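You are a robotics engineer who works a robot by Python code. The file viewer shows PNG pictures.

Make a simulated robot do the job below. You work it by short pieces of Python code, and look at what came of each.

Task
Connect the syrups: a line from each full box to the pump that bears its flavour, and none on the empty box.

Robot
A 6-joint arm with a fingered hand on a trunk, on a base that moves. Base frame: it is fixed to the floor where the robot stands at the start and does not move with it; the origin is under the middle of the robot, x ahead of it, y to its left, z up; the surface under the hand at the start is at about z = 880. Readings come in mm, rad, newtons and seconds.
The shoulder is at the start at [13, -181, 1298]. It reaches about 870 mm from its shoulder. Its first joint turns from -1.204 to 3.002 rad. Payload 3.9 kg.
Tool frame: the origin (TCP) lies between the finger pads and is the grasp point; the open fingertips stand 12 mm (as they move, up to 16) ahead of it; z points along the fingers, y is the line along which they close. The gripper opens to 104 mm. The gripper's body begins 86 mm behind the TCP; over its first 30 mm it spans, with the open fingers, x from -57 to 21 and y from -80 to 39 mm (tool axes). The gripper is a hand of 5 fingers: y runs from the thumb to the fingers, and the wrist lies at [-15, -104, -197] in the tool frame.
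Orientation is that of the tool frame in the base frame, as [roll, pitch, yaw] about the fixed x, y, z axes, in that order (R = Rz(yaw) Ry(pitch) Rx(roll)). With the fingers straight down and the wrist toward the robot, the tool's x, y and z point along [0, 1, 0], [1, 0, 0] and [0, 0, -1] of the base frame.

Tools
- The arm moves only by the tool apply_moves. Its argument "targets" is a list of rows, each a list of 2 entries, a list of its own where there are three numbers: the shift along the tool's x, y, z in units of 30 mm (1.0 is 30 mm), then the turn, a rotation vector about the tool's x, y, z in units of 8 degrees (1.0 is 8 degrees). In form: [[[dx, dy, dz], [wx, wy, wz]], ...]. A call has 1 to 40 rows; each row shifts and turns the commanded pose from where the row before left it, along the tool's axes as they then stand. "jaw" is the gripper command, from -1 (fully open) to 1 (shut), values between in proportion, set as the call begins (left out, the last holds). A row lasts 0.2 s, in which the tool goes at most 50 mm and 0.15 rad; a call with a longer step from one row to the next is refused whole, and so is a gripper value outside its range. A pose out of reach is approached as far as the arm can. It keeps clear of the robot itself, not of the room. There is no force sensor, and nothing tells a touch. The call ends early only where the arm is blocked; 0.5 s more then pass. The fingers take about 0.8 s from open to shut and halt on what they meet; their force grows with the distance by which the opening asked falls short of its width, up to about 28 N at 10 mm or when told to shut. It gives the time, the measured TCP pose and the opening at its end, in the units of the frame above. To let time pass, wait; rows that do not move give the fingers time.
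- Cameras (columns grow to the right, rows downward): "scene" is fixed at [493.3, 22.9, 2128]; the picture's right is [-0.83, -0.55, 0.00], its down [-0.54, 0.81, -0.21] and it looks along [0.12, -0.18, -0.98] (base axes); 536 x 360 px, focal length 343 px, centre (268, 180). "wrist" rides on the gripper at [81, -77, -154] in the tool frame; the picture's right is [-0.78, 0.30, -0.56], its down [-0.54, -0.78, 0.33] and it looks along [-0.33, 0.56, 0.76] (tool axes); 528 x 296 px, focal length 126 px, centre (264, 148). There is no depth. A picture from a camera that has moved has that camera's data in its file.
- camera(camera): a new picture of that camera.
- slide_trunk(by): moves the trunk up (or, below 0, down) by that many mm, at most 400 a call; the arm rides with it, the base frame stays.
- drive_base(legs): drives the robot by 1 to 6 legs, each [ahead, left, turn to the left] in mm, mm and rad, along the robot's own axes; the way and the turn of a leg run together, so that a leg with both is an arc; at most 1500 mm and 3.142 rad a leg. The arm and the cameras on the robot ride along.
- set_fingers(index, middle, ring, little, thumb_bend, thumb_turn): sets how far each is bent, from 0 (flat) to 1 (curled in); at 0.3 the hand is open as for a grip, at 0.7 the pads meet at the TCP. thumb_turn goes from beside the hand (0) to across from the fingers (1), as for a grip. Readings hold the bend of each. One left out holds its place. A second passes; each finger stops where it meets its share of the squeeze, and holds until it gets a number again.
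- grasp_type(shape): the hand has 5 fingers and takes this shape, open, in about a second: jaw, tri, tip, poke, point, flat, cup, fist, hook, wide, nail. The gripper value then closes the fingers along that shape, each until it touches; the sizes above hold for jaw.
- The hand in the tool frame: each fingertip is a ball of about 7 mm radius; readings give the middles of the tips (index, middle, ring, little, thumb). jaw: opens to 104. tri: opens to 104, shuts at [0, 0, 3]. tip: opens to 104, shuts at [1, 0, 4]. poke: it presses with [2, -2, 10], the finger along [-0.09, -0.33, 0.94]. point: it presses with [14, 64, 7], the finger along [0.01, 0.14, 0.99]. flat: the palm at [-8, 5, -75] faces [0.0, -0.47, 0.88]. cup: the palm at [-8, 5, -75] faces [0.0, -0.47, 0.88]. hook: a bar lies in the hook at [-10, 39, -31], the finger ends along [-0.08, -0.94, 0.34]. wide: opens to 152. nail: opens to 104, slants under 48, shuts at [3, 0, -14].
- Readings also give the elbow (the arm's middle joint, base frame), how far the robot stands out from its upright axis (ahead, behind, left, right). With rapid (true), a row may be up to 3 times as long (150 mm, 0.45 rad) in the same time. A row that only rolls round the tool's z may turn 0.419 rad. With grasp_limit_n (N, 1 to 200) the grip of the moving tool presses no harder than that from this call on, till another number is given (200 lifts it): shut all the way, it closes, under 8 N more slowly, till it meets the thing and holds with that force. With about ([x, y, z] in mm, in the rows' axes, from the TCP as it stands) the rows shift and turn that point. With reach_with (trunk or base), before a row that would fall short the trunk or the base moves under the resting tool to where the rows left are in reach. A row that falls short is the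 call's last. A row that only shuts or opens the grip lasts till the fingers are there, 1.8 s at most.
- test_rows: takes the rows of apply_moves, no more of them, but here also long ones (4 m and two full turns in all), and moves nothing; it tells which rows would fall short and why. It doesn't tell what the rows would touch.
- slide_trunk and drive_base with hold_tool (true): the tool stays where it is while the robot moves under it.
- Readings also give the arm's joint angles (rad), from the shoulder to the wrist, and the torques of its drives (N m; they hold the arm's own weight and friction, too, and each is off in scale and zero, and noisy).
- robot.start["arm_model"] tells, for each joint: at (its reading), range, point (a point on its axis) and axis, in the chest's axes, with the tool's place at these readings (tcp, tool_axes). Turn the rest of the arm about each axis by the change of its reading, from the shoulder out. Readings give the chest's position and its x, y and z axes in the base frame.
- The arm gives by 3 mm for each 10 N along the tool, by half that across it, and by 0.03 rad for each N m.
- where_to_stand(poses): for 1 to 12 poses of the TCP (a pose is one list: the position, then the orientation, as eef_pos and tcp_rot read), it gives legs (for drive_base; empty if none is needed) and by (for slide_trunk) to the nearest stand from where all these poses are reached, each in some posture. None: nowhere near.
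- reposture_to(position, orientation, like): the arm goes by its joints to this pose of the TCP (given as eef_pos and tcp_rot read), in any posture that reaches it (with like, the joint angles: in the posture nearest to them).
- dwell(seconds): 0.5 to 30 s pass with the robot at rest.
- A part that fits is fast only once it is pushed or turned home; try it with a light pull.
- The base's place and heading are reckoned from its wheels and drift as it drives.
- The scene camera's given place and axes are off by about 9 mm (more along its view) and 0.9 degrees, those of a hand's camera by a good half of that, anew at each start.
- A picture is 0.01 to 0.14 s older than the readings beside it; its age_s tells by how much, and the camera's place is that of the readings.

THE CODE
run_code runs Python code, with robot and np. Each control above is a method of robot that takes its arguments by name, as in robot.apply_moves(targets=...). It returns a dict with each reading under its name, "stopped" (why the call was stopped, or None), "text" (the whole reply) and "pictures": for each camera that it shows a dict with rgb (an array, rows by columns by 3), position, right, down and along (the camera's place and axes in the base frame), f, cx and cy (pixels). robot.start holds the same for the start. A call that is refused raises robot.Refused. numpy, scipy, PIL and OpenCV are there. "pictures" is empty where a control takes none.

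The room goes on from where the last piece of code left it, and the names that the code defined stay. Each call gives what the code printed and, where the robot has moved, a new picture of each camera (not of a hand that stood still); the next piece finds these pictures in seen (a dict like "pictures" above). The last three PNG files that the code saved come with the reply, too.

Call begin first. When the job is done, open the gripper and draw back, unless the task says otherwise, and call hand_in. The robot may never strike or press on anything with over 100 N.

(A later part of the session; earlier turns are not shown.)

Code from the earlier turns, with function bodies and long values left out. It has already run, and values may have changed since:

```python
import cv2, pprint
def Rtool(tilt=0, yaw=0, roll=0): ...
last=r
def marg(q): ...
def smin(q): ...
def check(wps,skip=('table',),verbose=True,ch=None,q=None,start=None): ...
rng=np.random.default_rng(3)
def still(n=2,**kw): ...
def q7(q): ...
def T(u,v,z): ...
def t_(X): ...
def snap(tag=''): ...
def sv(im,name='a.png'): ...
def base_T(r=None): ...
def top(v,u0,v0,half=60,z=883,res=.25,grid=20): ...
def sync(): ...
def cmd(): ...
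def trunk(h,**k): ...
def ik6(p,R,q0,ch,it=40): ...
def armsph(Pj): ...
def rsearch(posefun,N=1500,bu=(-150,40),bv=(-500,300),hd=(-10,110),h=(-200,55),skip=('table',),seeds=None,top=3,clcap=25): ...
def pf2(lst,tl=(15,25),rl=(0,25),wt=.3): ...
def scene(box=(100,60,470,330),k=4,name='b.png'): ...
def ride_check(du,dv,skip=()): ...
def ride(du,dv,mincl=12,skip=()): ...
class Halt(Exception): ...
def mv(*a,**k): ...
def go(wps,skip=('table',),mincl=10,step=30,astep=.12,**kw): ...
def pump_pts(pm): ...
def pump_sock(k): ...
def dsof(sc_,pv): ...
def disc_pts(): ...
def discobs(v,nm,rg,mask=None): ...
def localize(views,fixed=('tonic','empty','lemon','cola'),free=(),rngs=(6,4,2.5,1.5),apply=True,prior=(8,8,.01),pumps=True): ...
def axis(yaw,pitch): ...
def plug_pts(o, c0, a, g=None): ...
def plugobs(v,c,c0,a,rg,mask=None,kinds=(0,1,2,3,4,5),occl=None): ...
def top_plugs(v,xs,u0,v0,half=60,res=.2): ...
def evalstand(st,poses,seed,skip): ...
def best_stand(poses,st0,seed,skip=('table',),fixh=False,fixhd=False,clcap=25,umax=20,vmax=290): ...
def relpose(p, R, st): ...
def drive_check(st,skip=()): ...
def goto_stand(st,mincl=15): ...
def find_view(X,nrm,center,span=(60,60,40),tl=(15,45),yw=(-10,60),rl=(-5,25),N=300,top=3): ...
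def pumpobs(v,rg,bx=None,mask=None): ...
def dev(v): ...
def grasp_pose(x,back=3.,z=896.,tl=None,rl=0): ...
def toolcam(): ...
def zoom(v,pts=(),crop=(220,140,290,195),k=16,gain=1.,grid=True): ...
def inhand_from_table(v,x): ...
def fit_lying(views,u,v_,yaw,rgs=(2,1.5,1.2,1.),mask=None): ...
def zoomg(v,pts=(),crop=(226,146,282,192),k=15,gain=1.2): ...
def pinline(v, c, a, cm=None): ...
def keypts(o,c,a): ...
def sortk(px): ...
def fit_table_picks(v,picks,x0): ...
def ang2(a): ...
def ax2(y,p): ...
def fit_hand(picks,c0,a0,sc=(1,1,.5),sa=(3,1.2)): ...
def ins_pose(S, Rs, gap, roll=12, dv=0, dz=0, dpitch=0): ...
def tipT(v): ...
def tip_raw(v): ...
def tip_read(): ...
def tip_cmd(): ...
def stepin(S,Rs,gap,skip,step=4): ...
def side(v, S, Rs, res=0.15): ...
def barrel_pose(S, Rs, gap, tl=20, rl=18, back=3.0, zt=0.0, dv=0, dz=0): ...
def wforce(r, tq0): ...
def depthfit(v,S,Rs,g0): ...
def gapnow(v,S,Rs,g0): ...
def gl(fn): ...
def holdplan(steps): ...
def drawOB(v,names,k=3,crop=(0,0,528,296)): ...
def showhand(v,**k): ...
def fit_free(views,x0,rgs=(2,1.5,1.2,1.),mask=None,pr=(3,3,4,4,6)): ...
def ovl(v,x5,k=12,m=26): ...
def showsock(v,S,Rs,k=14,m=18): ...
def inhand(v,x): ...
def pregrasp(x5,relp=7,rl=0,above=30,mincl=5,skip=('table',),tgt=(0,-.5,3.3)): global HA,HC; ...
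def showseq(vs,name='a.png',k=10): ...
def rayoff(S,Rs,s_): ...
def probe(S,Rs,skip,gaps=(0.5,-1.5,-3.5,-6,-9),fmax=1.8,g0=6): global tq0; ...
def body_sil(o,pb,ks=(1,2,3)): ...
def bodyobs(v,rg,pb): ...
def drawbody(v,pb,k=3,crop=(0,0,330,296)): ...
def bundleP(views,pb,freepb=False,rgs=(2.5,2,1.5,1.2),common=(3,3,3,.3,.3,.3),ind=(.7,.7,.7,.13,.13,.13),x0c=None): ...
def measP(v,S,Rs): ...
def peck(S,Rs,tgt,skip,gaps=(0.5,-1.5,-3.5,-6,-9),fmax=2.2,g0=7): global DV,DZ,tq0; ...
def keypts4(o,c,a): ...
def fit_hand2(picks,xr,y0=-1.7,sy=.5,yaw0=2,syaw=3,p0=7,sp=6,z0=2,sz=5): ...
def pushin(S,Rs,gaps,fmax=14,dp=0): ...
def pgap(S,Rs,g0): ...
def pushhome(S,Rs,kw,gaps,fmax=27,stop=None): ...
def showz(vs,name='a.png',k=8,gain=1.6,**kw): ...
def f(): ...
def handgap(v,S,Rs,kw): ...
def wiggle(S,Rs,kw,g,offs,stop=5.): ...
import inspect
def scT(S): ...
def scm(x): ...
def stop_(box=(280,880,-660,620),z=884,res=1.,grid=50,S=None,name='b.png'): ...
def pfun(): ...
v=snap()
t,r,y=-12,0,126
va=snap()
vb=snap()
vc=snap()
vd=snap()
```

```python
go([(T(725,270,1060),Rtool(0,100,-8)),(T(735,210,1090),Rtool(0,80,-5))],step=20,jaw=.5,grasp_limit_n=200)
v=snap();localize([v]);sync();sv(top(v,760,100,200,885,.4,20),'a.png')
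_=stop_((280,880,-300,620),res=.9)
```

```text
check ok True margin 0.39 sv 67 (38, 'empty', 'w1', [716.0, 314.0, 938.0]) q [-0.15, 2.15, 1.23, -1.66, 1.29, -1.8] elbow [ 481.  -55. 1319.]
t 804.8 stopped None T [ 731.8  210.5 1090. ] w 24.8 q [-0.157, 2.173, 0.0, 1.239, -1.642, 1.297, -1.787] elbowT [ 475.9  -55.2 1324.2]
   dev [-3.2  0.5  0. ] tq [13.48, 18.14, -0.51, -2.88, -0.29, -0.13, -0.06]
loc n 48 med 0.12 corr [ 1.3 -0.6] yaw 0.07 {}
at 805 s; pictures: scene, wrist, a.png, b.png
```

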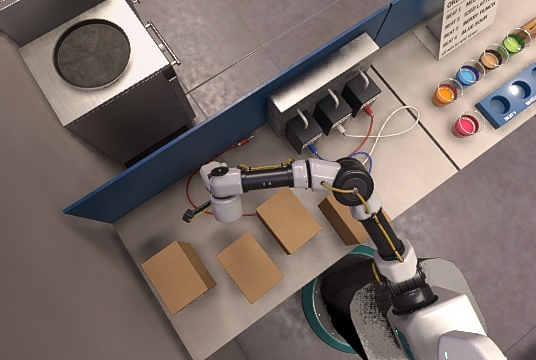

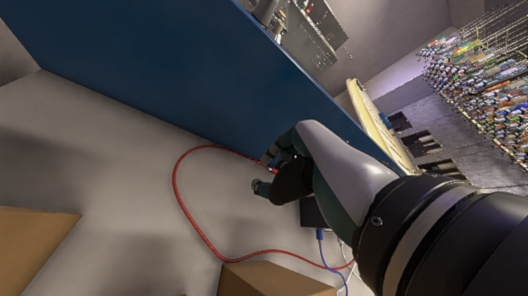

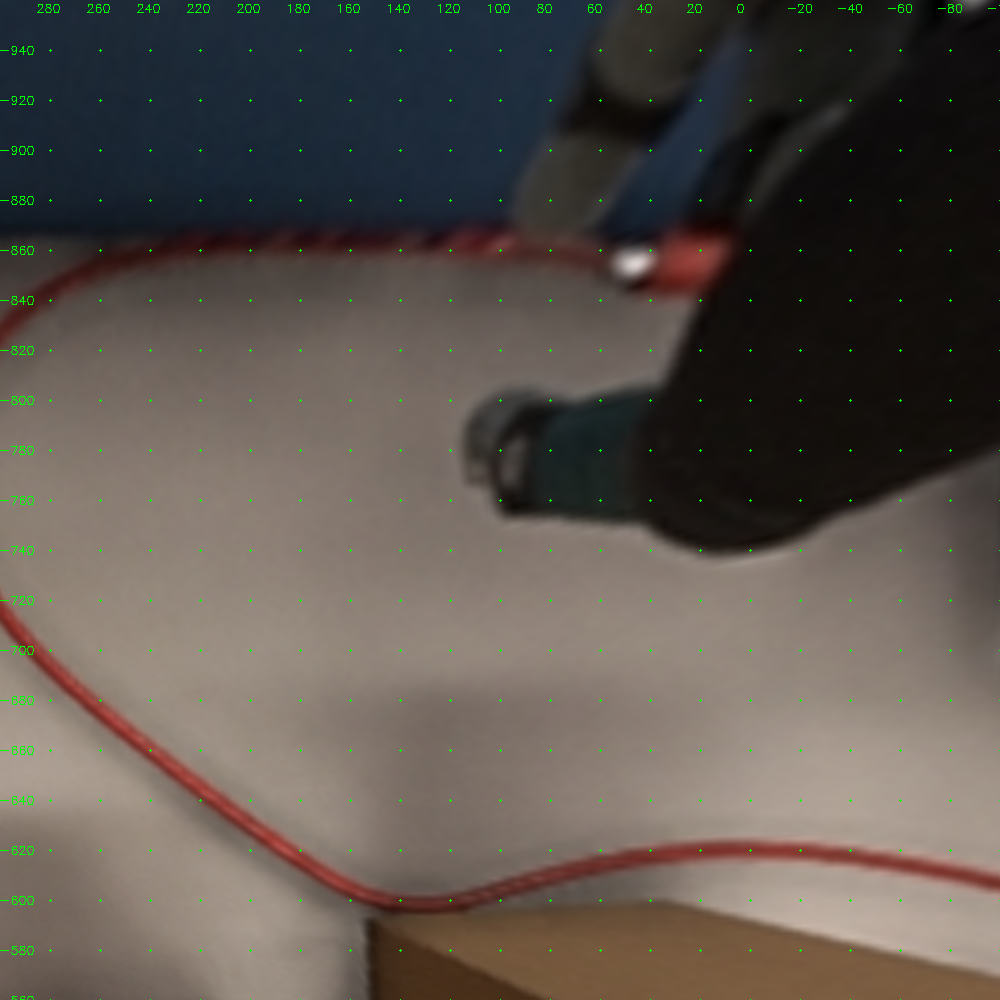

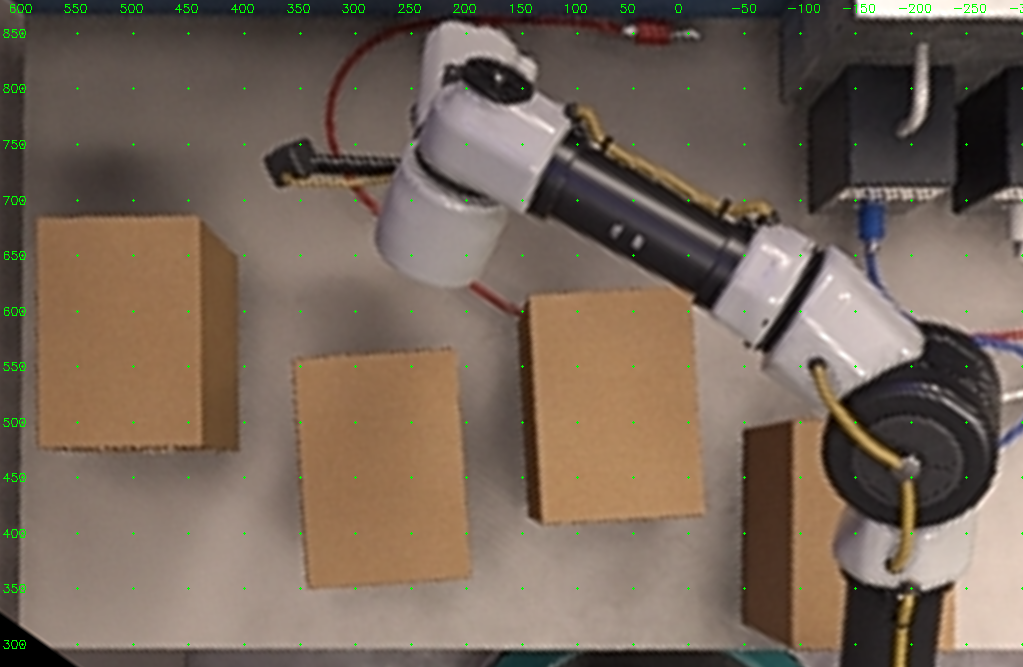

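```python
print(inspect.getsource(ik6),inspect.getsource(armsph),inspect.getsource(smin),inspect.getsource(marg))
def pfun():
    t,r,y=rng.uniform(-10,25),rng.uniform(0,8),rng.uniform(85,110)
    return [(T(805,310,892),Rtool(t,y+15,r)),(T(795,200,892),Rtool(t,y,r)),(T(805,70,892),Rtool(t,y,r))],(t,r,y),.2*abs(r)+.1*abs(t-10)+.15*abs(y-95)
rsearch(pfun,N=3000,bu=(-100,25),bv=(-250,200),hd=(40,110),h=(-230,55),seeds=['upF','up'],top=4)
```

```text
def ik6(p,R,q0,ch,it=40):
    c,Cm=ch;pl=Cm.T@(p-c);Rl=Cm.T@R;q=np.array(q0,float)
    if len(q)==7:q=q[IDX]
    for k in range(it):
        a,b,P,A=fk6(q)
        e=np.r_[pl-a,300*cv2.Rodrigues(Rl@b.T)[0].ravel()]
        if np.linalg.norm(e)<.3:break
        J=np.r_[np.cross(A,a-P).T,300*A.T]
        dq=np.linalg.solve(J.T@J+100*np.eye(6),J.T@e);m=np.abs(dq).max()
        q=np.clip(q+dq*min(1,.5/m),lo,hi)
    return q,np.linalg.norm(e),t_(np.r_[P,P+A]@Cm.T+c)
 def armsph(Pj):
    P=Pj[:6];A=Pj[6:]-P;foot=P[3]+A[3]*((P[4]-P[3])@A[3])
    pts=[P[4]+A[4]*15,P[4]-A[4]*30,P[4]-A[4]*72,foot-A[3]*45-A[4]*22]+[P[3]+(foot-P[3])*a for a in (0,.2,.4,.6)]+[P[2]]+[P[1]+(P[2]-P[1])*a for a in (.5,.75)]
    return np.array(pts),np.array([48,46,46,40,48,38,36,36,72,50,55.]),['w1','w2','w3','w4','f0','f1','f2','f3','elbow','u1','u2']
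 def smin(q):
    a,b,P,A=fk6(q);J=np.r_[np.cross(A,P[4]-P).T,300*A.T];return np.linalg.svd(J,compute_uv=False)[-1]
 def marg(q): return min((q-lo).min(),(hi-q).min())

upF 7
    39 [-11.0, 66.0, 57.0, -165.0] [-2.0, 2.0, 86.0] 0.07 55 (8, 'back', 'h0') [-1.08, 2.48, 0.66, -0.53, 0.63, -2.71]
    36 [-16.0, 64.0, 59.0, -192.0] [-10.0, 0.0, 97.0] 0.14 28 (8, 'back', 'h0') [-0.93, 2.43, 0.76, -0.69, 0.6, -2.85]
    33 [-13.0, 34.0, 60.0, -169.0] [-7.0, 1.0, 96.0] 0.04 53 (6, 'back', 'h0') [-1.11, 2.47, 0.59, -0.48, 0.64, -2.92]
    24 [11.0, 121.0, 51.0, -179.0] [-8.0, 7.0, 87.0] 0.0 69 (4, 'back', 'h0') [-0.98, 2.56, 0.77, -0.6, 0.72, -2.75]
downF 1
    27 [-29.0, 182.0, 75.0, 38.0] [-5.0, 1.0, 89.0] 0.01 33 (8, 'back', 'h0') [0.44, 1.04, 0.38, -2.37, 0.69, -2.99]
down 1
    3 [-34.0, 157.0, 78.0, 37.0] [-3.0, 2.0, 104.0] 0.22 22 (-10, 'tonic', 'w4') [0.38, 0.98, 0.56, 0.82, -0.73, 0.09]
at 805 s; pictures: none, as the robot has not moved
```

```python
def idx_pose(u,v,z,t,y,r,tipc=np.array([0,16.,3.5])):
    R=Rtool(t,y,r);return T(u,v,z)-R@tipc,R
zt_=890.
pl=[idx_pose(828,322,960,-14,122,-8),idx_pose(828,322,zt_,-14,122,-8),idx_pose(760,300,zt_,0,110,-14),idx_pose(725,230,zt_,5,100,-18),idx_pose(700,150,zt_,5,92,-24),idx_pose(690,95,zt_,5,88,-26)]
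q=last['joint angles'];s0=cmd()
for w in [(T(780,270,1060),Rtool(-8,110,-8))]+pl:
    ok,m,cl,q,sm=check([w],start=s0,q=q);s0=w
```

```text
check ok True margin 0.37 sv 80 (41, 'back', 'h0', [780.0, 270.0, 1060.0]) q [-0.41, 2.19, 1.02, -1.45, 0.86, -2.35] elbow [ 486.  -10. 1304.]
check ok True margin 0.28 sv 55 (7, 'back', 'h0', [814.0, 314.0, 961.0]) q [-0.88, 2.26, 0.76, -1.05, 0.55, -2.68] elbow [ 491.   61. 1242.]
check ok True margin 0.08 sv 46 (7, 'back', 'h0', [814.0, 314.0, 944.0]) q [-1.07, 2.27, 0.72, -0.98, 0.43, -2.63] elbow [ 492.   79. 1205.]
check ok True margin 0.19 sv 50 (2, 'empty', 'w1', [745.0, 294.0, 890.0]) q [-0.73, 2.22, 1.26, -1.98, 0.54, -1.46] elbow [ 492.   38. 1263.]
check ok False margin 0.36 sv 0 (-35, 'tonic', 'w1', [709.0, 227.0, 888.0]) q [-0.23, 1.74, 1.68, -2.5, 1.06, -1.38] elbow [ 524.  -97. 1192.]
check ok False margin 0.10 sv 6 (-48, 'tonic', 'w1', [684.0, 149.0, 887.0]) q [-0.0, 1.37, 1.99, -2.76, 1.61, -1.45] elbow [ 520.  -72. 1224.]
check ok False margin 0.09 sv 55 (-48, 'tonic', 'w1', [681.0, 131.0, 886.0]) q [-0.07, 1.37, 2.1, -2.77, 1.84, -1.27] elbow [ 521.  -69. 1221.]
at 805 s; pictures: none, as the robot has not moved
```

```python
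for ue in (750,715):
  print('end u',ue)
  def pfun():
    t,r,y=rng.uniform(-20,25),rng.uniform(-35,0),rng.uniform(60,130)
    return [idx_pose(ue+15,200,890,t,y,r),idx_pose(ue,95,890,t,y,r)],(t,r,y),.05*abs(r)+.05*abs(t)+.1*abs(y-95)
  rsearch(pfun,N=3000,bu=(-150,25),bv=(-350,50),hd=(40,110),h=(-230,55),seeds=['upF'],top=5)
```

```text
end u 750
upF 69
    21 [16.0, -303.0, 82.0, -175.0] [10.0, -6.0, 116.0] 0.23 33 (-4, 'tonic', 'w1') [-0.92, 2.2, 0.8, -0.62, 0.38, -2.66]
    8 [15.0, 28.0, 64.0, -112.0] [-11.0, -11.0, 60.0] 0.05 101 (-6, 'tonic', 'w1') [-1.1, 2.51, 0.97, -1.3, 1.07, -1.39]
    -0 [20.0, -233.0, 71.0, -148.0] [15.0, -7.0, 106.0] 0.17 40 (-14, 'tonic', 'w1') [-0.97, 2.39, 0.97, -0.98, 0.24, -2.06]
    -9 [-35.0, 14.0, 44.0, -225.0] [19.0, -5.0, 102.0] 0.13 41 (-17, 'tonic', 'w1') [-0.63, 2.42, 1.27, -0.38, 0.19, -2.88]
    -14 [22.0, -58.0, 78.0, -91.0] [-9.0, -4.0, 63.0] 0.02 55 (-16, 'tonic', 'w1') [-1.13, 2.29, 0.86, -1.2, 1.04, -1.51]
up 5
    22 [17.0, 15.0, 49.0, -112.0] [19.0, -8.0, 118.0] 0.09 20 (5, 'tonic', 'h8') [-0.99, 2.47, 1.16, -2.12, -0.24, -1.18]
    -24 [-38.0, 39.0, 50.0, -141.0] [20.0, -18.0, 113.0] 0.21 23 (-23, 'tonic', 'h8') [-0.94, 2.32, 1.11, -1.66, -0.27, -1.74]
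    -28 [-73.0, 39.0, 40.0, -211.0] [21.0, -26.0, 120.0] 0.03 76 (-23, 'tonic', 'h8') [-0.91, 2.53, 0.92, -1.83, -0.51, -1.5]
    -35 [9.0, -101.0, 54.0, -196.0] [13.0, -22.0, 127.0] 0.17 7 (-23, 'tonic', 'h8') [-0.74, 2.4, 1.26, -1.37, -0.2, -2.18]
    -44 [-15.0, -257.0, 64.0, -227.0] [22.0, -31.0, 129.0] 0.14 47 (-34, 'p1', 'w2') [-0.87, 2.42, 0.9, -1.54, -0.37, -1.76]
downF 4
    -72 [-76.0, 9.0, 91.0, 54.0] [-1.0, -4.0, 89.0] 0.0 23 (-40, 'tonic', 'w1') [-0.18, 1.21, 0.52, -2.19, 0.62, -2.22]
    -78 [-65.0, -45.0, 107.0, 55.0] [-4.0, -23.0, 82.0] 0.01 51 (-48, 'tonic', 'w1') [-0.52, 1.2, 0.65, -2.68, 0.84, -1.3]
    -79 [-57.0, -135.0, 100.0, 33.0] [-4.0, -15.0, 92.0] 0.07 31 (-48, 'tonic', 'w1') [0.09, 1.15, 0.52, -2.79, 0.77, -1.91]
    -91 [-81.0, 47.0, 84.0, 30.0] [11.0, -13.0, 70.0] 0.05 12 (-48, 'tonic', 'w1') [-0.18, 1.21, 0.86, -2.71, 0.82, -1.44]
end u 715
upF 76
    -41 [-60.0, 18.0, 66.0, -151.0] [-7.0, -1.0, 72.0] 0.26 50 (-39, 'tonic', 'w1') [-0.85, 2.31, 0.98, -1.29, 0.92, -1.77]
    -41 [-92.0, -28.0, 67.0, -182.0] [-9.0, -2.0, 90.0] 0.27 54 (-40, 'tonic', 'w1') [-0.8, 2.29, 0.88, -1.2, 0.8, -2.16]
    -44 [-128.0, 27.0, 71.0, -165.0] [-18.0, -12.0, 81.0] 0.21 27 (-34, 'tonic', 'h7') [-0.95, 2.24, 0.76, -1.44, 0.92, -1.93]
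    -45 [-28.0, -249.0, 78.0, -172.0] [-1.0, -2.0, 103.0] 0.15 61 (-38, 'tonic', 'w1') [-1.0, 2.37, 0.68, -0.84, 0.7, -2.32]
    -49 [-64.0, 11.0, 53.0, -217.0] [3.0, -2.0, 92.0] 0.14 79 (-40, 'tonic', 'w1') [-0.59, 2.42, 1.17, -1.16, 0.6, -2.09]
up 6
    -64 [-62.0, -36.0, 45.0, -183.0] [22.0, -27.0, 122.0] 0.05 66 (-41, 'tonic', 'w1') [-0.96, 2.52, 1.06, -1.48, -0.47, -1.87]
    -68 [-69.0, -170.0, 59.0, -198.0] [16.0, -33.0, 127.0] 0.17 54 (-48, 'tonic', 'w1') [-0.95, 2.4, 1.0, -1.21, -0.43, -2.2]
    -78 [-39.0, -29.0, 47.0, -222.0] [21.0, -21.0, 114.0] 0.19 18 (-48, 'tonic', 'w1') [-0.6, 2.38, 1.38, -1.21, -0.18, -2.25]
    -82 [-71.0, -202.0, 61.0, -225.0] [16.0, -23.0, 122.0] 0.02 8 (-41, 'tonic', 'w1') [-0.79, 2.55, 0.99, -2.19, -0.08, -1.06]
    -90 [-65.0, -5.0, 50.0, -184.0] [13.0, -14.0, 111.0] 0.08 5 (-48, 'tonic', 'w1') [-0.75, 2.3, 1.3, -0.58, -0.04, -2.92]
downF 1
    -89 [-62.0, 10.0, 92.0, 46.0] [-13.0, -15.0, 83.0] 0.04 16 (-48, 'tonic', 'w1') [-0.22, 1.19, 0.94, -2.77, 1.14, -1.66]
at 805 s; pictures: none, as the robot has not moved
```

```python
def pfun():
    t,r,y=rng.uniform(-20,25),rng.uniform(5,35),rng.uniform(70,120)
    return [idx_pose(822,320,890,-16,124,0),idx_pose(760,295,890,(t-16)/2,(y+124)/2,r*.4),idx_pose(725,200,890,t,y,r*.8),idx_pose(700,95,890,t,y,r)],(t,r,y),.05*abs(r)+.05*abs(t)+.1*abs(y-95)
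rsearch(pfun,N=4000,bu=(-100,25),bv=(-150,150),hd=(45,100),h=(-230,0),seeds=['upF'],top=6)
pl=[idx_pose(822,320,960,-16,124,0),idx_pose(822,320,zt_,-16,124,0),idx_pose(760,295,zt_,-5,112,8),idx_pose(725,200,zt_,0,100,18),idx_pose(700,95,zt_,0,90,24)]
q=last['joint angles'];s0=cmd()
for w in [(T(780,270,1060),Rtool(-8,110,-8))]+pl:
    ok,m,cl,q,sm=check([w],start=s0,q=q);s0=w
```

```text
upF 5
    32 [13.0, 16.0, 62.0, -201.0] [-9.0, 31.0, 117.0] 0.08 45 (6, 'back', 'h0') [-0.84, 2.43, 0.86, -0.82, 0.57, -2.92]
    27 [18.0, 73.0, 57.0, -147.0] [-9.0, 25.0, 104.0] 0.07 44 (3, 'cola', 'h8') [-1.01, 2.49, 0.89, -0.77, 0.43, -2.93]
    -19 [19.0, -36.0, 62.0, -222.0] [-9.0, 15.0, 105.0] 0.02 35 (-16, 'lemon', 'u1') [-0.87, 2.54, 0.73, -0.69, 0.66, -2.96]
    -19 [5.0, -55.0, 71.0, -209.0] [-16.0, 24.0, 80.0] 0.0 56 (-18, 'cola', 'h8') [-0.92, 2.37, 0.64, -0.71, 0.67, -3.0]
    -33 [-1.0, 13.0, 65.0, -221.0] [-16.0, 23.0, 88.0] 0.03 30 (-22, 'lemon', 'u1') [-0.75, 2.36, 0.83, -0.84, 0.62, -2.97]
check ok True margin 0.37 sv 80 (41, 'back', 'h0', [780.0, 270.0, 1060.0]) q [-0.41, 2.19, 1.02, -1.45, 0.86, -2.35] elbow [ 486.  -10. 1304.]
check ok True margin 0.02 sv 53 (6, 'back', 'h0', [808.0, 312.0, 963.0]) q [-0.97, 2.28, 0.61, -0.77, 0.7, -2.98] elbow [ 489.   75. 1228.]
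check ok True margin 0.01 sv 48 (6, 'back', 'h0', [808.0, 312.0, 946.0]) q [-1.15, 2.29, 0.59, -0.67, 0.58, -2.96] elbow [ 490.   87. 1191.]
check ok True margin 0.07 sv 53 (10, 'cola', 'h8', [796.0, 307.0, 894.0]) q [-0.88, 2.21, 0.88, -0.88, 0.69, -2.6] elbow [ 498.   49. 1235.]
check ok True margin 0.35 sv 55 (34, 'cola', 'h8', [739.0, 271.0, 896.0]) q [-0.42, 1.88, 1.13, -1.33, 0.98, -2.32] elbow [ 521.  -64. 1223.]
check ok False margin 0.66 sv 9 (-21, 'lemon', 'elbow', [687.0, 95.0, 900.0]) q [-0.41, 1.88, 1.33, -1.37, 1.03, -1.98] elbow [ 522. -114. 1114.]
at 805 s; pictures: none, as the robot has not moved
```

```python
tc=np.array([0,25.,3.4])
ent=[idx_pose(822,320,960,-14,122,-1,tc),idx_pose(822,320,890,-14,122,-1,tc),idx_pose(765,295,890,-3,112,8,tc),idx_pose(735,230,890,0,100,18,tc)]
st=best_stand(ent,(15,20,65,-160),[-0.9,2.35,0.86,-0.85,0.55,-2.8],umax=22)
st2=best_stand([idx_pose(735,230,890,0,100,18,tc),idx_pose(700,95,890,0,90,24,tc)],(-30,-120,st[2],st[3]),[-0.6,2.2,1.0,-1.2,0.9,-2.3],fixh=True,fixhd=True)
```

```text
stand [  22.   41.   67. -167.] E 0.0 m 0.27 sv 65 (13, 'cola', 'h8') [-0.59, 2.25, 1.04, -1.16, 0.65, -2.73] [-0.31, 1.93, 1.28, -1.35, 1.0, -2.33]
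stand [ -23.  -80.   67. -167.] E 0.0 m 0.21 sv 70 (28, 'tonic', 'w1') [-0.94, 2.36, 0.75, -0.53, 0.91, -2.66] [-0.41, 1.97, 1.14, -1.16, 1.07, -2.32]
at 805 s; pictures: none, as the robot has not moved
```

```python
go([(T(700,220,1130),Rtool(-5,110,0))],jaw=.3)
goto_stand(np.array([14,48,66,-167.]));trunk(-167);sync()
v=snap();localize([v]);sync();print(base_T())
q=last['joint angles'];s0=cmd()
for w in [(T(770,285,1060),Rtool(-8,118,0))]+ent:
    ok,m,cl,q,sm=check([w],start=s0,q=q);s0=w
sv(top(v,780,280,100,883,.25,20),'a.png')
```

```text
check ok True margin 0.42 sv 88 (93, 'back', 'h11', [729.0, 212.0, 1095.0]) q [0.05, 2.1, 1.29, -1.55, 1.24, -2.38] elbow [ 483.  -94. 1315.]
t 806.6 stopped None T [ 700.8  221.  1129.8] w 37.5 q [0.056, 2.108, 0.0, 1.299, -1.555, 1.236, -2.361] elbowT [ 476.4  -96.8 1319.7]
   dev [ 0.8  1.  -0.2] tq [11.35, 18.95, -0.55, -2.61, 0.07, -0.39, 0.08]
drive clearance (70, 'back', 'h0')
t 808.6 stopped None T [ 745.8  204.2 1132.2] w 37.5 q [0.052, 2.108, 0.0, 1.292, -1.546, 1.234, -2.367] elbowT [ 471.6  -65.2 1318. ]
base [17.  51.4 65.9]
t 809.6 stopped None T [ 745.3  206.4 1104.5] w 37.5 q [0.124, 2.082, 0.0, 1.316, -1.583, 1.265, -2.365] elbowT [ 478.4  -70.8 1287.8]
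loc n 58 med 0.16 corr [-0.1 -1.9] yaw -0.08 {}
(16.68974474611551, 50.414266042358975, 65.85915397305797)
check ok True margin 0.27 sv 88 (41, 'back', 'h0', [770.0, 285.0, 1060.0]) q [-0.27, 2.21, 1.12, -1.21, 0.89, -2.73] elbow [ 486.    8. 1294.]
check ok True margin 0.25 sv 75 (14, 'back', 'h0', [800.0, 305.0, 963.0]) q [-0.59, 2.25, 1.03, -1.16, 0.65, -2.75] elbow [ 501.   62. 1261.]
check ok True margin 0.27 sv 65 (14, 'back', 'h0', [800.0, 305.0, 945.0]) q [-0.75, 2.26, 1.03, -1.17, 0.52, -2.66] elbow [ 509.   81. 1233.]
check ok True margin 0.33 sv 69 (17, 'cola', 'h8', [786.0, 300.0, 894.0]) q [-0.56, 2.14, 1.2, -1.18, 0.7, -2.5] elbow [ 511.   32. 1243.]
check ok True margin 0.47 sv 65 (39, 'cola', 'h8', [735.0, 269.0, 898.0]) q [-0.3, 1.93, 1.27, -1.35, 1.01, -2.35] elbow [ 515.  -37. 1217.]
at 810 s; pictures: scene, wrist, a.png
```

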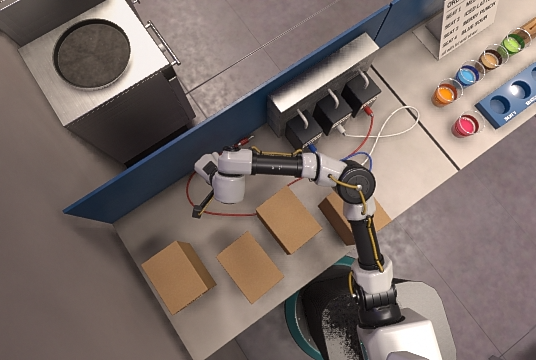

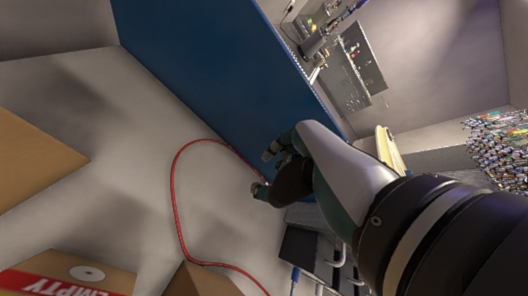

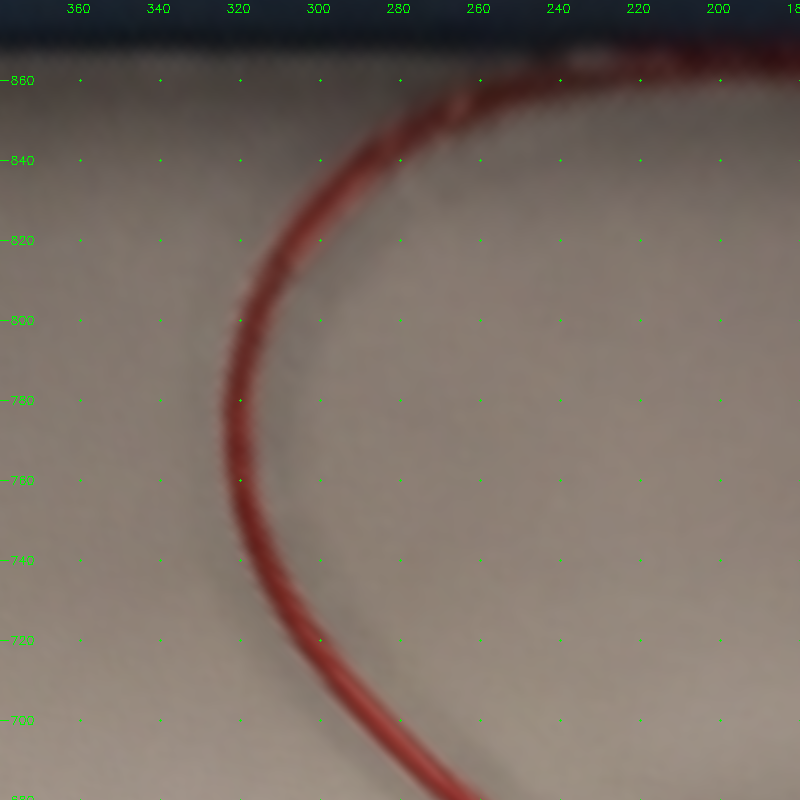

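```python
go([(T(770,285,1060),Rtool(-8,118,0)),idx_pose(826,319,960,-15,122,-1,tc),idx_pose(826,319,905,-15,122,-1,tc)],step=20,mincl=8)
go([idx_pose(826,319,889.5,-15,122,0,tc)],step=5,mincl=8)
va=snap()
go([idx_pose(795,305,890,-9,117,4,tc),idx_pose(765,290,890,-3,112,8,tc)],step=8,mincl=8)
vb=snap()
sv(np.hstack([cv2.resize(w['rgb'][100:296,160:360],None,fx=3,fy=3,interpolation=cv2.INTER_CUBIC) for w in (va,vb)]),'a.png')
_=stop_((280,880,-300,620),res=.9)
```

```text
check ok True margin 0.24 sv 67 (11, 'back', 'h0', [804.0, 306.0, 963.0]) q [-0.74, 2.27, 1.01, -1.16, 0.55, -2.69] elbow [ 507.   82. 1238.]
t 813.1 stopped None T [805.4 305.  908.2] w 37.5 q [-0.723, 2.269, 0.0, 1.023, -1.169, 0.557, -2.684] elbowT [ 506.3   79.3 1239.9]
   dev [ 1.1 -1.5  0.4] tq [18.36, 12.57, -0.41, -4.31, 0.36, -0.5, -0.04]
check ok True margin 0.28 sv 65 (10, 'back', 'h0', [804.0, 306.0, 893.0]) q [-0.78, 2.27, 0.99, -1.11, 0.53, -2.72] elbow [ 509.   88. 1230.]
t 815.3 stopped None T [805.7 306.8 892.9] w 34.1 q [-0.771, 2.274, 0.0, 1.002, -1.127, 0.539, -2.704] elbowT [ 503.8   89.3 1235.5]
   dev [1.4 0.3 0.1] tq [18.39, 12.11, -0.44, -3.94, 0.28, -0.49, 0.05]
check ok True margin 0.33 sv 70 (14, 'cola', 'h8', [789.0, 300.0, 894.0]) q [-0.54, 2.13, 1.2, -1.2, 0.7, -2.5] elbow [ 511.   28. 1242.]
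t 817.9 stopped None T [741.7 281.9 896.4] w 37.0 q [-0.529, 2.131, 0.0, 1.22, -1.22, 0.71, -2.482] elbowT [ 510.    25.7 1244.9]
   dev [-0.7  0.8 -0.4] tq [16.54, 15.62, -0.37, -2.93, 0.35, -0.44, 0.06]
at 818 s; pictures: scene, wrist, a.png, b.png
```

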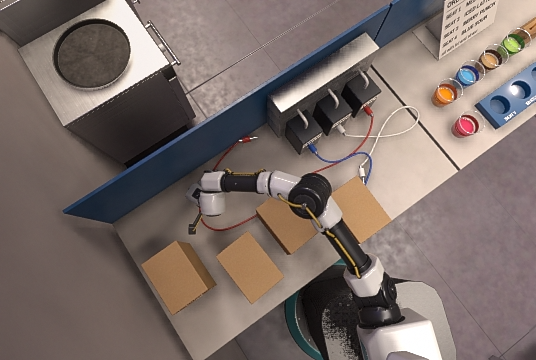

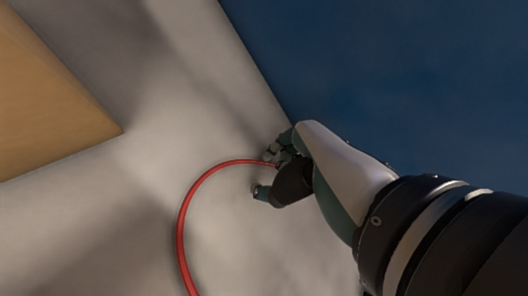

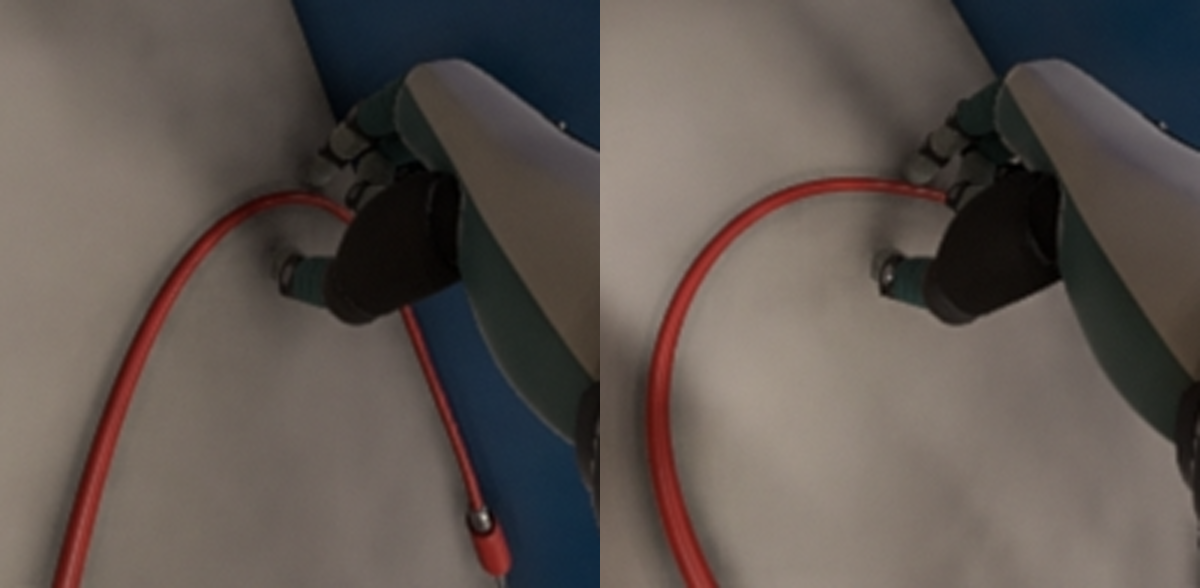

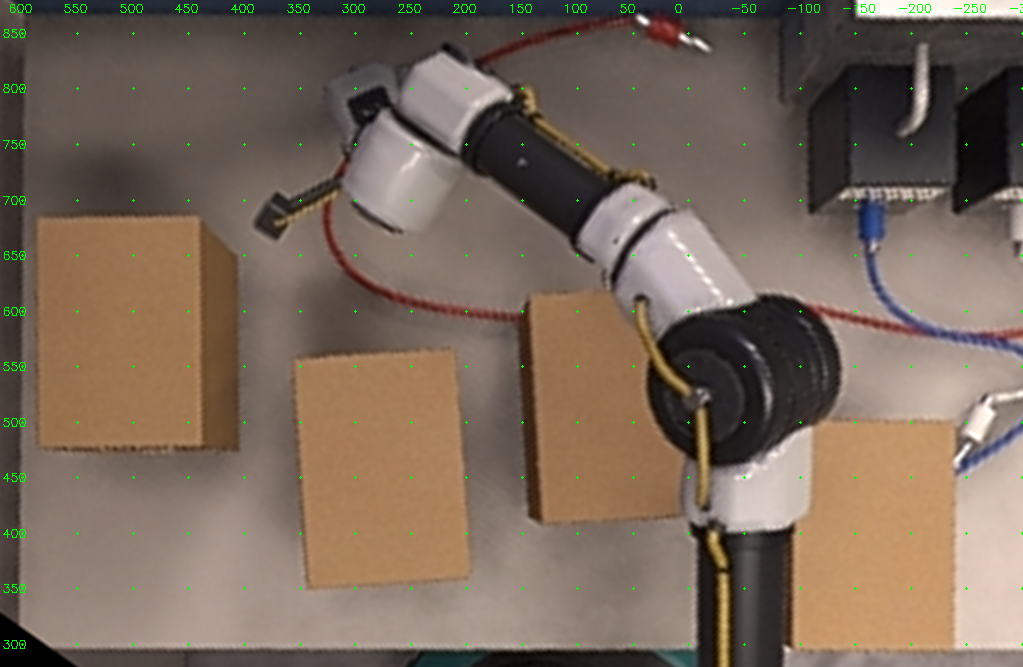

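```python
go([idx_pose(752,255,889.5,0,105,14,tc),idx_pose(745,215,889.5,0,100,18,tc)],step=8,mincl=8)
vb=snap()
_=stop_((280,880,-300,620),res=.9)
```

```text
check ok True margin 0.47 sv 56 (40, 'cola', 'h8', [738.0, 270.0, 898.0]) q [-0.25, 1.88, 1.25, -1.4, 1.04, -2.39] elbow [ 516.  -48. 1205.]
t 820.3 stopped None T [723.1 211.4 900.9] w 33.3 q [-0.241, 1.876, 0.0, 1.262, -1.405, 1.051, -2.379] elbowT [ 515.4  -51.4 1205.6]
   dev [0.5 0.4 0.4] tq [10.22, 19.0, -0.46, -1.52, 0.61, -0.1, -0.09]
at 820 s; pictures: scene, wrist, b.png
```

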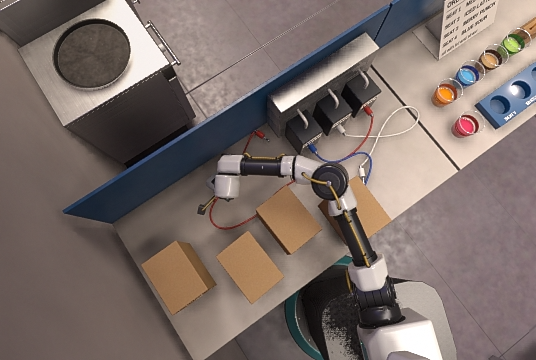

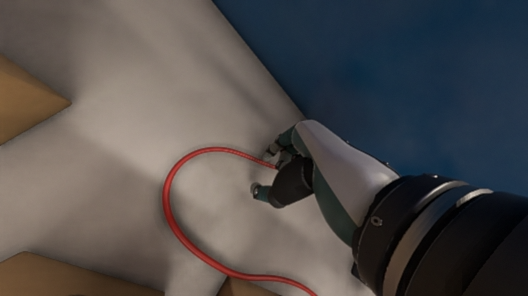

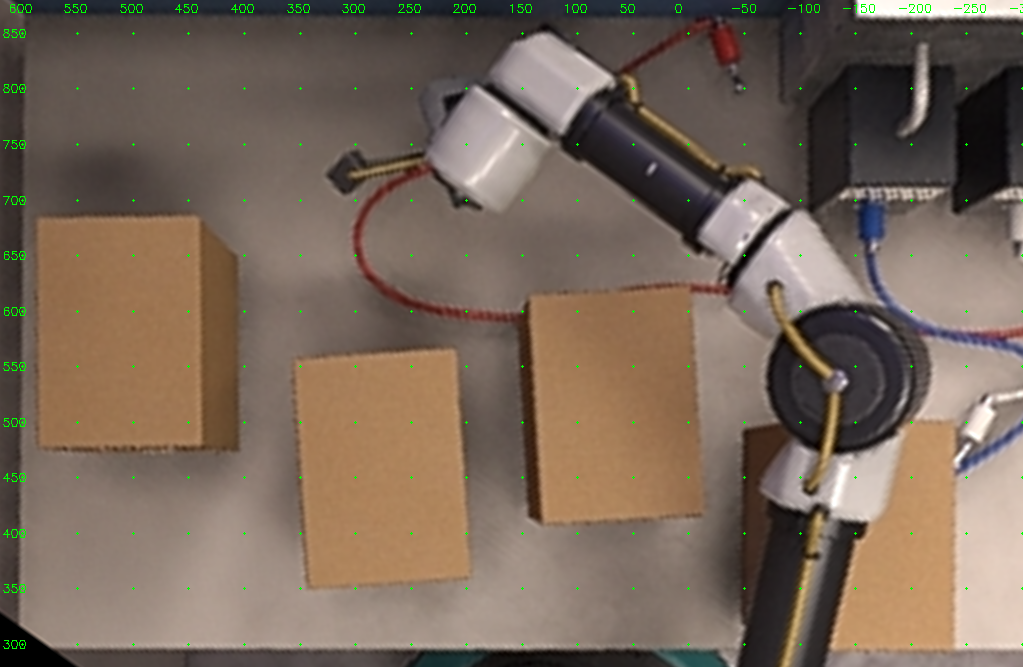

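```python
go([idx_pose(785,235,889.5,-4,105,12,tc),idx_pose(815,250,889.5,-10,108,4,tc)],step=8,mincl=8)
_=stop_((280,880,-300,620),res=.9,name='a.png')
go([idx_pose(815,250,910,-10,108,4,tc),idx_pose(790,240,1000,-8,108,4,tc)],step=8,mincl=8)
_=stop_((280,880,-300,620),res=.9)
```

```text
check ok True margin 0.44 sv 66 (19, 'back', 'h0', [791.0, 243.0, 895.0]) q [-0.6, 2.13, 1.1, -1.31, 0.72, -2.47] elbow [ 515.   32. 1234.]
t 823.1 stopped None T [791.2 242.8 893.7] w 40.2 q [-0.578, 2.122, 0.0, 1.119, -1.339, 0.728, -2.449] elbowT [ 513.6   28.8 1238.1]
   dev [-0.2 -0.1 -0.9] tq [16.85, 15.6, -0.61, -3.12, 0.12, -0.39, 0.08]
check ok True margin 0.45 sv 74 (19, 'back', 'h0', [791.0, 243.0, 905.0]) q [-0.19, 2.06, 1.22, -1.46, 1.01, -2.51] elbow [ 500.  -25. 1264.]
t 826.6 stopped None T [ 764.9  233.3 1004.3] w 36.6 q [-0.185, 2.072, 0.0, 1.229, -1.456, 1.014, -2.498] elbowT [ 493.   -28.3 1265.9]
   dev [-1.4  0.5 -0.8] tq [12.91, 19.57, -0.49, -2.97, 0.33, -0.5, -0.07]
at 827 s; pictures: scene, wrist, a.png, b.png
```

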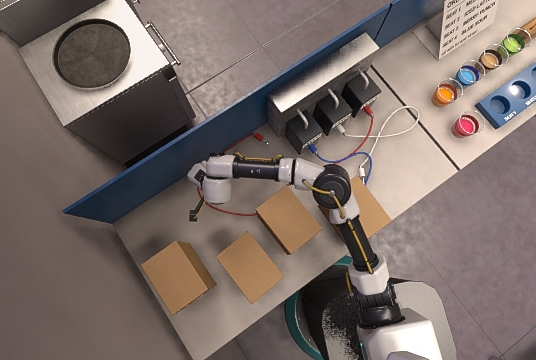

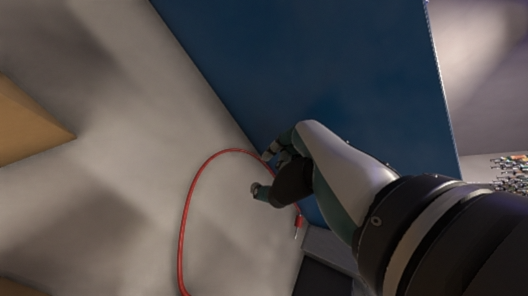

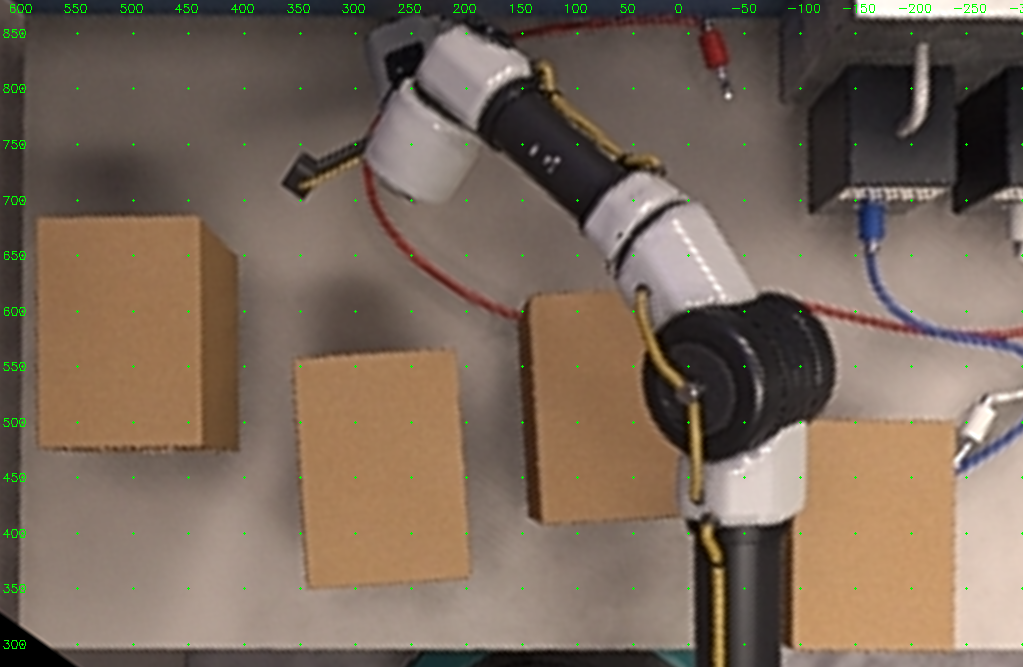

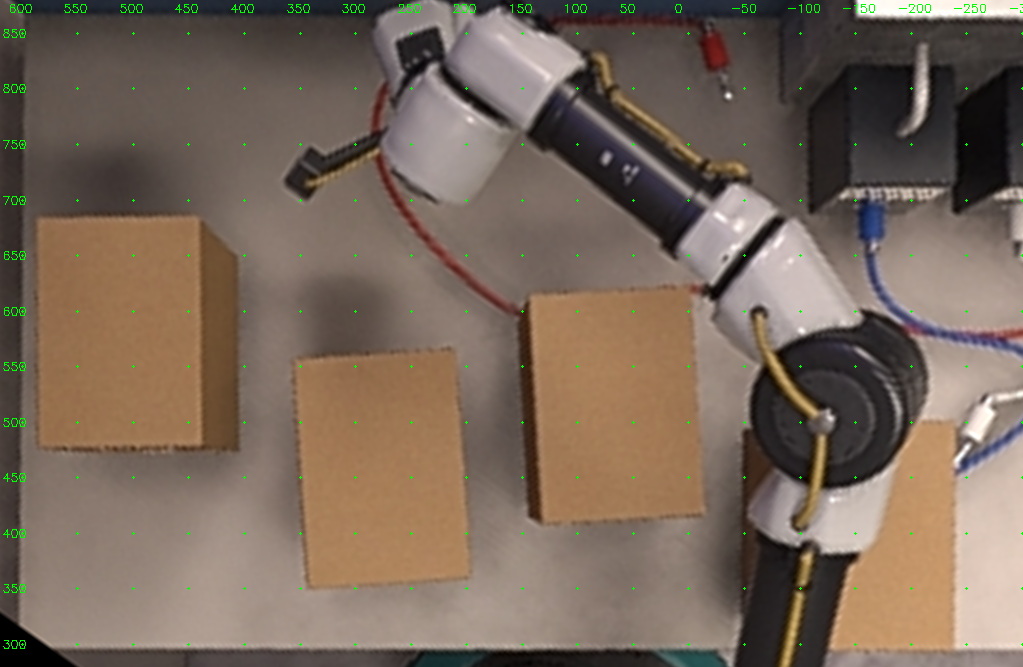

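```python
for yw,tlr,rlr in [(18,(20,45),(-12,8)),(198,(-40,-10),(-5,20))]:
    print('yaw',yw)
    def pfun():
        t,r,y=rng.uniform(*tlr),rng.uniform(*rlr),yw+rng.uniform(-12,12)
        return [(T(832,-23,892),Rtool(t,y,r))],(t,r,y),.5*abs(r)+.1*abs(t)+.3*abs(y-yw)
    rsearch(pfun,N=3500,bu=(-150,20),bv=(-450,200),hd=(20,110),h=(-230,55),top=4)
```

```text
yaw 18
up 169
    24 [-21.0, -54.0, 54.0, -220.0] [22.0, 4.0, 10.0] 0.21 76 (-3, 'tonic', 'w4') [-0.67, 2.36, 1.25, 1.77, -1.1, 2.63]
    24 [-12.0, -156.0, 66.0, -223.0] [22.0, 8.0, 12.0] 0.33 69 (-4, 'rack', 'h0') [-0.56, 2.21, 1.25, 1.73, -1.18, 2.67]
    23 [-45.0, 163.0, 53.0, -159.0] [21.0, 7.0, 9.0] 0.38 40 (-2, 'rack', 'h0') [-0.77, 1.98, 1.04, 1.64, -0.91, 2.34]
    11 [8.0, -31.0, 59.0, -142.0] [22.0, 6.0, 23.0] 0.32 67 (-11, 'rack', 'h0') [-0.61, 1.96, 1.48, 1.26, -1.05, 2.69]
downF 561
    37 [-8.0, -45.0, 79.0, -20.0] [24.0, -4.0, 11.0] 0.2 52 (4, 'rack', 'h0') [0.07, 1.24, 0.72, -2.66, 1.36, -0.88]
    37 [-18.0, -104.0, 83.0, -62.0] [27.0, -1.0, 9.0] 0.35 42 (3, 'rack', 'h0') [0.03, 1.34, 0.72, -2.51, 1.39, -0.8]
    36 [-57.0, 84.0, 76.0, -36.0] [32.0, -9.0, 9.0] 0.2 37 (8, 'rack', 'h0') [-0.05, 1.29, 0.55, -2.67, 1.09, -0.87]
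    35 [-18.0, 154.0, 69.0, -2.0] [22.0, -4.0, 14.0] 0.45 42 (2, 'rack', 'h0') [-0.19, 1.29, 0.6, -2.42, 1.0, -1.09]
down 685
    19 [-4.0, 10.0, 77.0, 6.0] [22.0, 5.0, 13.0] 0.41 34 (-4, 'tonic', 'w4') [-0.38, 1.22, 1.06, 0.75, -1.21, 2.59]
    7 [19.0, -182.0, 94.0, 46.0] [25.0, 3.0, 27.0] 0.28 43 (-12, 'rack', 'h0') [-0.48, 1.14, 1.03, 0.65, -1.13, 2.73]
    0 [10.0, 7.0, 72.0, -10.0] [22.0, 0.0, 23.0] 0.49 36 (-15, 'tonic', 'w4') [-0.38, 1.23, 1.23, 0.61, -1.24, 2.52]
    -0 [19.0, -257.0, 90.0, -69.0] [29.0, 0.0, 27.0] 0.28 23 (-12, 'tonic', 'w3') [-0.27, 1.3, 1.23, 0.63, -1.42, 2.72]
upF 645
    43 [-26.0, 87.0, 52.0, -222.0] [32.0, -10.0, 10.0] 0.45 79 (7, 'rack', 'h0') [-0.49, 2.11, 1.09, -1.85, 1.16, -0.69]
    43 [-19.0, 117.0, 44.0, -199.0] [37.0, -3.0, 7.0] 0.27 90 (6, 'rack', 'h0') [-0.74, 2.3, 1.05, -1.64, 0.95, -0.54]
    42 [-54.0, 106.0, 48.0, -215.0] [31.0, -4.0, 9.0] 0.34 73 (5, 'rack', 'h0') [-0.73, 2.23, 0.83, -1.49, 0.97, -0.86]
    41 [-42.0, 145.0, 40.0, -201.0] [23.0, -7.0, 8.0] 0.15 64 (9, 'rack', 'h0') [-1.0, 2.41, 0.61, -1.18, 1.02, -1.11]
yaw 198
upF 146
    -57 [-15.0, 79.0, 41.0, -153.0] [-37.0, 19.0, 191.0] 0.17 66 (-38, 'pipe1', 'w3') [-0.98, 2.13, 0.91, 0.31, 0.66, 0.54]
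    -58 [-2.0, -86.0, 48.0, -213.0] [-30.0, 4.0, 195.0] 0.42 71 (-46, 'pipe1', 'w2') [-0.73, 2.12, 0.97, 0.26, 0.79, 0.81]
    -60 [0.0, -66.0, 50.0, -165.0] [-36.0, 4.0, 190.0] 0.39 53 (-46, 'pipe1', 'w2') [-0.76, 1.98, 1.15, 0.36, 0.51, 0.6]
    -61 [-17.0, -125.0, 55.0, -226.0] [-26.0, 3.0, 195.0] 0.39 54 (-48, 'rack', 'w1') [-0.76, 2.07, 0.75, 0.23, 0.98, 0.97]
down 166
    7 [20.0, -146.0, 56.0, -186.0] [-40.0, 17.0, 188.0] 0.71 76 (-9, 'pipe1', 'w1') [0.62, 1.0, 1.51, 0.89, -1.3, -1.12]
    -20 [16.0, -375.0, 75.0, -139.0] [-33.0, 13.0, 190.0] 0.8 54 (-24, 'rack', 'w1') [0.98, 0.81, 0.84, 0.63, -1.19, -1.23]
    -21 [11.0, -382.0, 74.0, -155.0] [-38.0, 18.0, 199.0] 0.78 58 (-24, 'pipe1', 'w1') [0.99, 0.82, 0.88, 0.65, -1.23, -1.44]
    -24 [5.0, -357.0, 85.0, -63.0] [-38.0, 18.0, 199.0] 0.78 39 (-23, 'p1', 'h8') [0.49, 1.06, 0.82, 1.02, -0.93, -1.42]
downF 60
    -58 [15.0, -106.0, 38.0, -219.0] [-35.0, 2.0, 202.0] 0.54 79 (-46, 'pipe1', 'w1') [1.28, 0.68, 0.67, -2.08, 1.47, 1.15]
    -62 [11.0, -122.0, 37.0, -228.0] [-27.0, 13.0, 197.0] 0.4 67 (-46, 'lemon', 'elbow') [1.46, 0.57, 0.6, -2.46, 1.54, 1.3]
    -63 [12.0, -112.0, 68.0, 28.0] [-38.0, 9.0, 193.0] 0.45 48 (-46, 'pipe1', 'w2') [0.2, 0.99, 0.48, -1.24, 0.74, 0.83]
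    -64 [-23.0, -124.0, 64.0, -171.0] [-35.0, 0.0, 196.0] 0.57 36 (-47, 'pipe1', 'w1') [0.55, 1.25, 0.6, -1.32, 1.12, 1.12]
up 15
    5 [20.0, -146.0, 56.0, -186.0] [-40.0, 17.0, 188.0] 0.52 32 (-6, 'p1', 'h8') [-0.45, 2.05, 1.56, 1.66, -0.29, -0.73]
    -48 [16.0, 90.0, 47.0, -190.0] [-30.0, 18.0, 197.0] 0.19 29 (-31, 'rack', 'w1') [-0.43, 2.01, 1.12, 2.67, -0.81, -1.98]
    -74 [7.0, -235.0, 52.0, -197.0] [-39.0, 3.0, 203.0] 0.06 76 (-46, 'pipe1', 'w1') [-0.95, 2.5, 0.74, -2.49, -0.79, -2.35]
    -76 [15.0, 40.0, 54.0, -211.0] [-20.0, 9.0, 191.0] 0.26 20 (-48, 'rack', 'w1') [-0.24, 1.91, 0.98, 2.6, -1.05, -1.72]
at 827 s; pictures: none, as the robot has not moved
```

```python
def pfun():
    t,r,y=rng.uniform(15,35),rng.uniform(-3,12),rng.uniform(-40,0)
    return [(T(400,420,1100),Rtool(t,y,r)),(T(395,430,892),Rtool(t,y,r))],(t,r,y),.5*abs(r)+.2*abs(t-30)+.3*abs(y+35)
rsearch(pfun,N=3500,bu=(-400,20),bv=(0,295),hd=(10,110),h=(-230,0),seeds=['upF','upF3'],top=6)
pk_=[(T(800,-10,1000),Rtool(30,6,-3)),(T(832,-23,892),Rtool(30,6,-3)),(T(760,150,1050),Rtool(30,0,0))]
st=best_stand(pk_,(-25,100,48,-210),[-0.6,2.2,1.05,-1.7,1.05,-0.65],umax=10)
```

```text
upF 411
    76 [-293.0, 265.0, 69.0, -175.0] [29.0, 5.0, -7.0] 0.22 113 (30, 'left', 'w1') [-0.18, 2.3, 1.25, -1.44, 1.79, -0.32]
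    71 [-142.0, 108.0, 83.0, -116.0] [28.0, 11.0, -21.0] 0.13 130 (28, 'left', 'w1') [-0.44, 2.41, 1.32, -1.03, 1.78, 0.29]
    71 [-276.0, 122.0, 83.0, -117.0] [25.0, 9.0, -3.0] 0.2 97 (46, 'empty', 'h1') [-0.45, 2.25, 1.01, -1.3, 1.71, -0.34]
    70 [-18.0, 38.0, 98.0, -81.0] [29.0, 12.0, -11.0] 0.17 130 (29, 'left', 'w3') [-0.37, 2.3, 1.58, -1.07, 1.73, 0.58]
    70 [-358.0, 135.0, 87.0, -195.0] [25.0, 9.0, -5.0] 0.18 55 (41, 'left', 'w1') [-0.37, 2.19, 0.52, -1.44, 1.83, -0.74]
    70 [-251.0, 104.0, 84.0, -150.0] [23.0, 9.0, -8.0] 0.17 101 (38, 'cola', 'h8') [-0.38, 2.27, 0.97, -1.25, 1.84, -0.29]
stand [ -39.  290.   45. -175.] E 0.0 m 0.29 sv 44 (7, 'rack', 'h0') [-0.15, 1.89, 0.95, -1.95, 1.18, -1.12] [-0.35, 2.27, 1.12, -1.57, 1.34, -0.78]
at 827 s; pictures: none, as the robot has not moved
```

```python
st=np.array([-30,170,47,-195.])
print(evalstand(st,pk_,[-0.6,2.2,1.05,-1.7,1.05,-0.65],('table',)))
pa,Ra=relpose(T(720,90,1140),Rtool(20,10,0),st);print(t_(pa))
go([(T(730,220,1130),Rtool(0,100,0)),(T(700,200,1160),Rtool(10,60,0)),(pa+[0,0,28],Ra)],jaw=.36)
goto_stand(st);trunk(-195);sync()
v=snap();localize([v]);sync();print(base_T(),t_(cmd()[0]))
sv(top(v,800,-10,80,890,.2,20),'a.png')
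```

```text
(0, np.float64(0.07163213148988934), np.float64(69.12946668310651), (7, 'rack', 'h0'), [array([-0.2,  2.1,  1.1, -1.8,  1.3, -0.9]), array([-0.7,  2.1,  0.9, -1.6,  1. , -0.8]), array([-0.5,  2.5,  1.1, -1.3,  1.4, -0.7])])
[ 752.3  217.1 1140. ]
check ok True margin 0.16 sv 81 (49, 'back', 'h0', [761.0, 231.0, 1023.0]) q [-0.18, 2.41, 1.09, -1.41, 1.55, -1.14] elbow [ 447.   26. 1349.]
t 830.2 stopped None T [ 751.6  217.1 1167.7] w 34.6 q [-0.173, 2.417, 0.0, 1.098, -1.408, 1.552, -1.126] elbowT [ 442.3   23.4 1351.9]
   dev [-0.6 -0.1 -0.3] tq [14.79, 15.12, -0.47, -3.6, -0.39, -0.2, 0.02]
drive clearance (91, 'back', 'h11')
t 832.9 stopped None T [ 719.4   91.2 1167.2] w 34.6 q [-0.175, 2.416, 0.0, 1.096, -1.408, 1.55, -1.127] elbowT [ 367.2    6.3 1352.3]
base [-29.9 168.9  47.5]
t 834.0 stopped None T [ 718.2   90.3 1138.7] w 34.6 q [-0.106, 2.396, 0.0, 1.129, -1.433, 1.564, -1.122] elbowT [ 367.5    6.1 1322.5]
loc n 39 med 0.28 corr [-1.3 -3.2] yaw -0.43 {}
(-30.644744464744676, 171.3566230472721, 47.09400998640064) [ 718.2   87.7 1138.6]
at 834 s; pictures: scene, wrist, a.png
```

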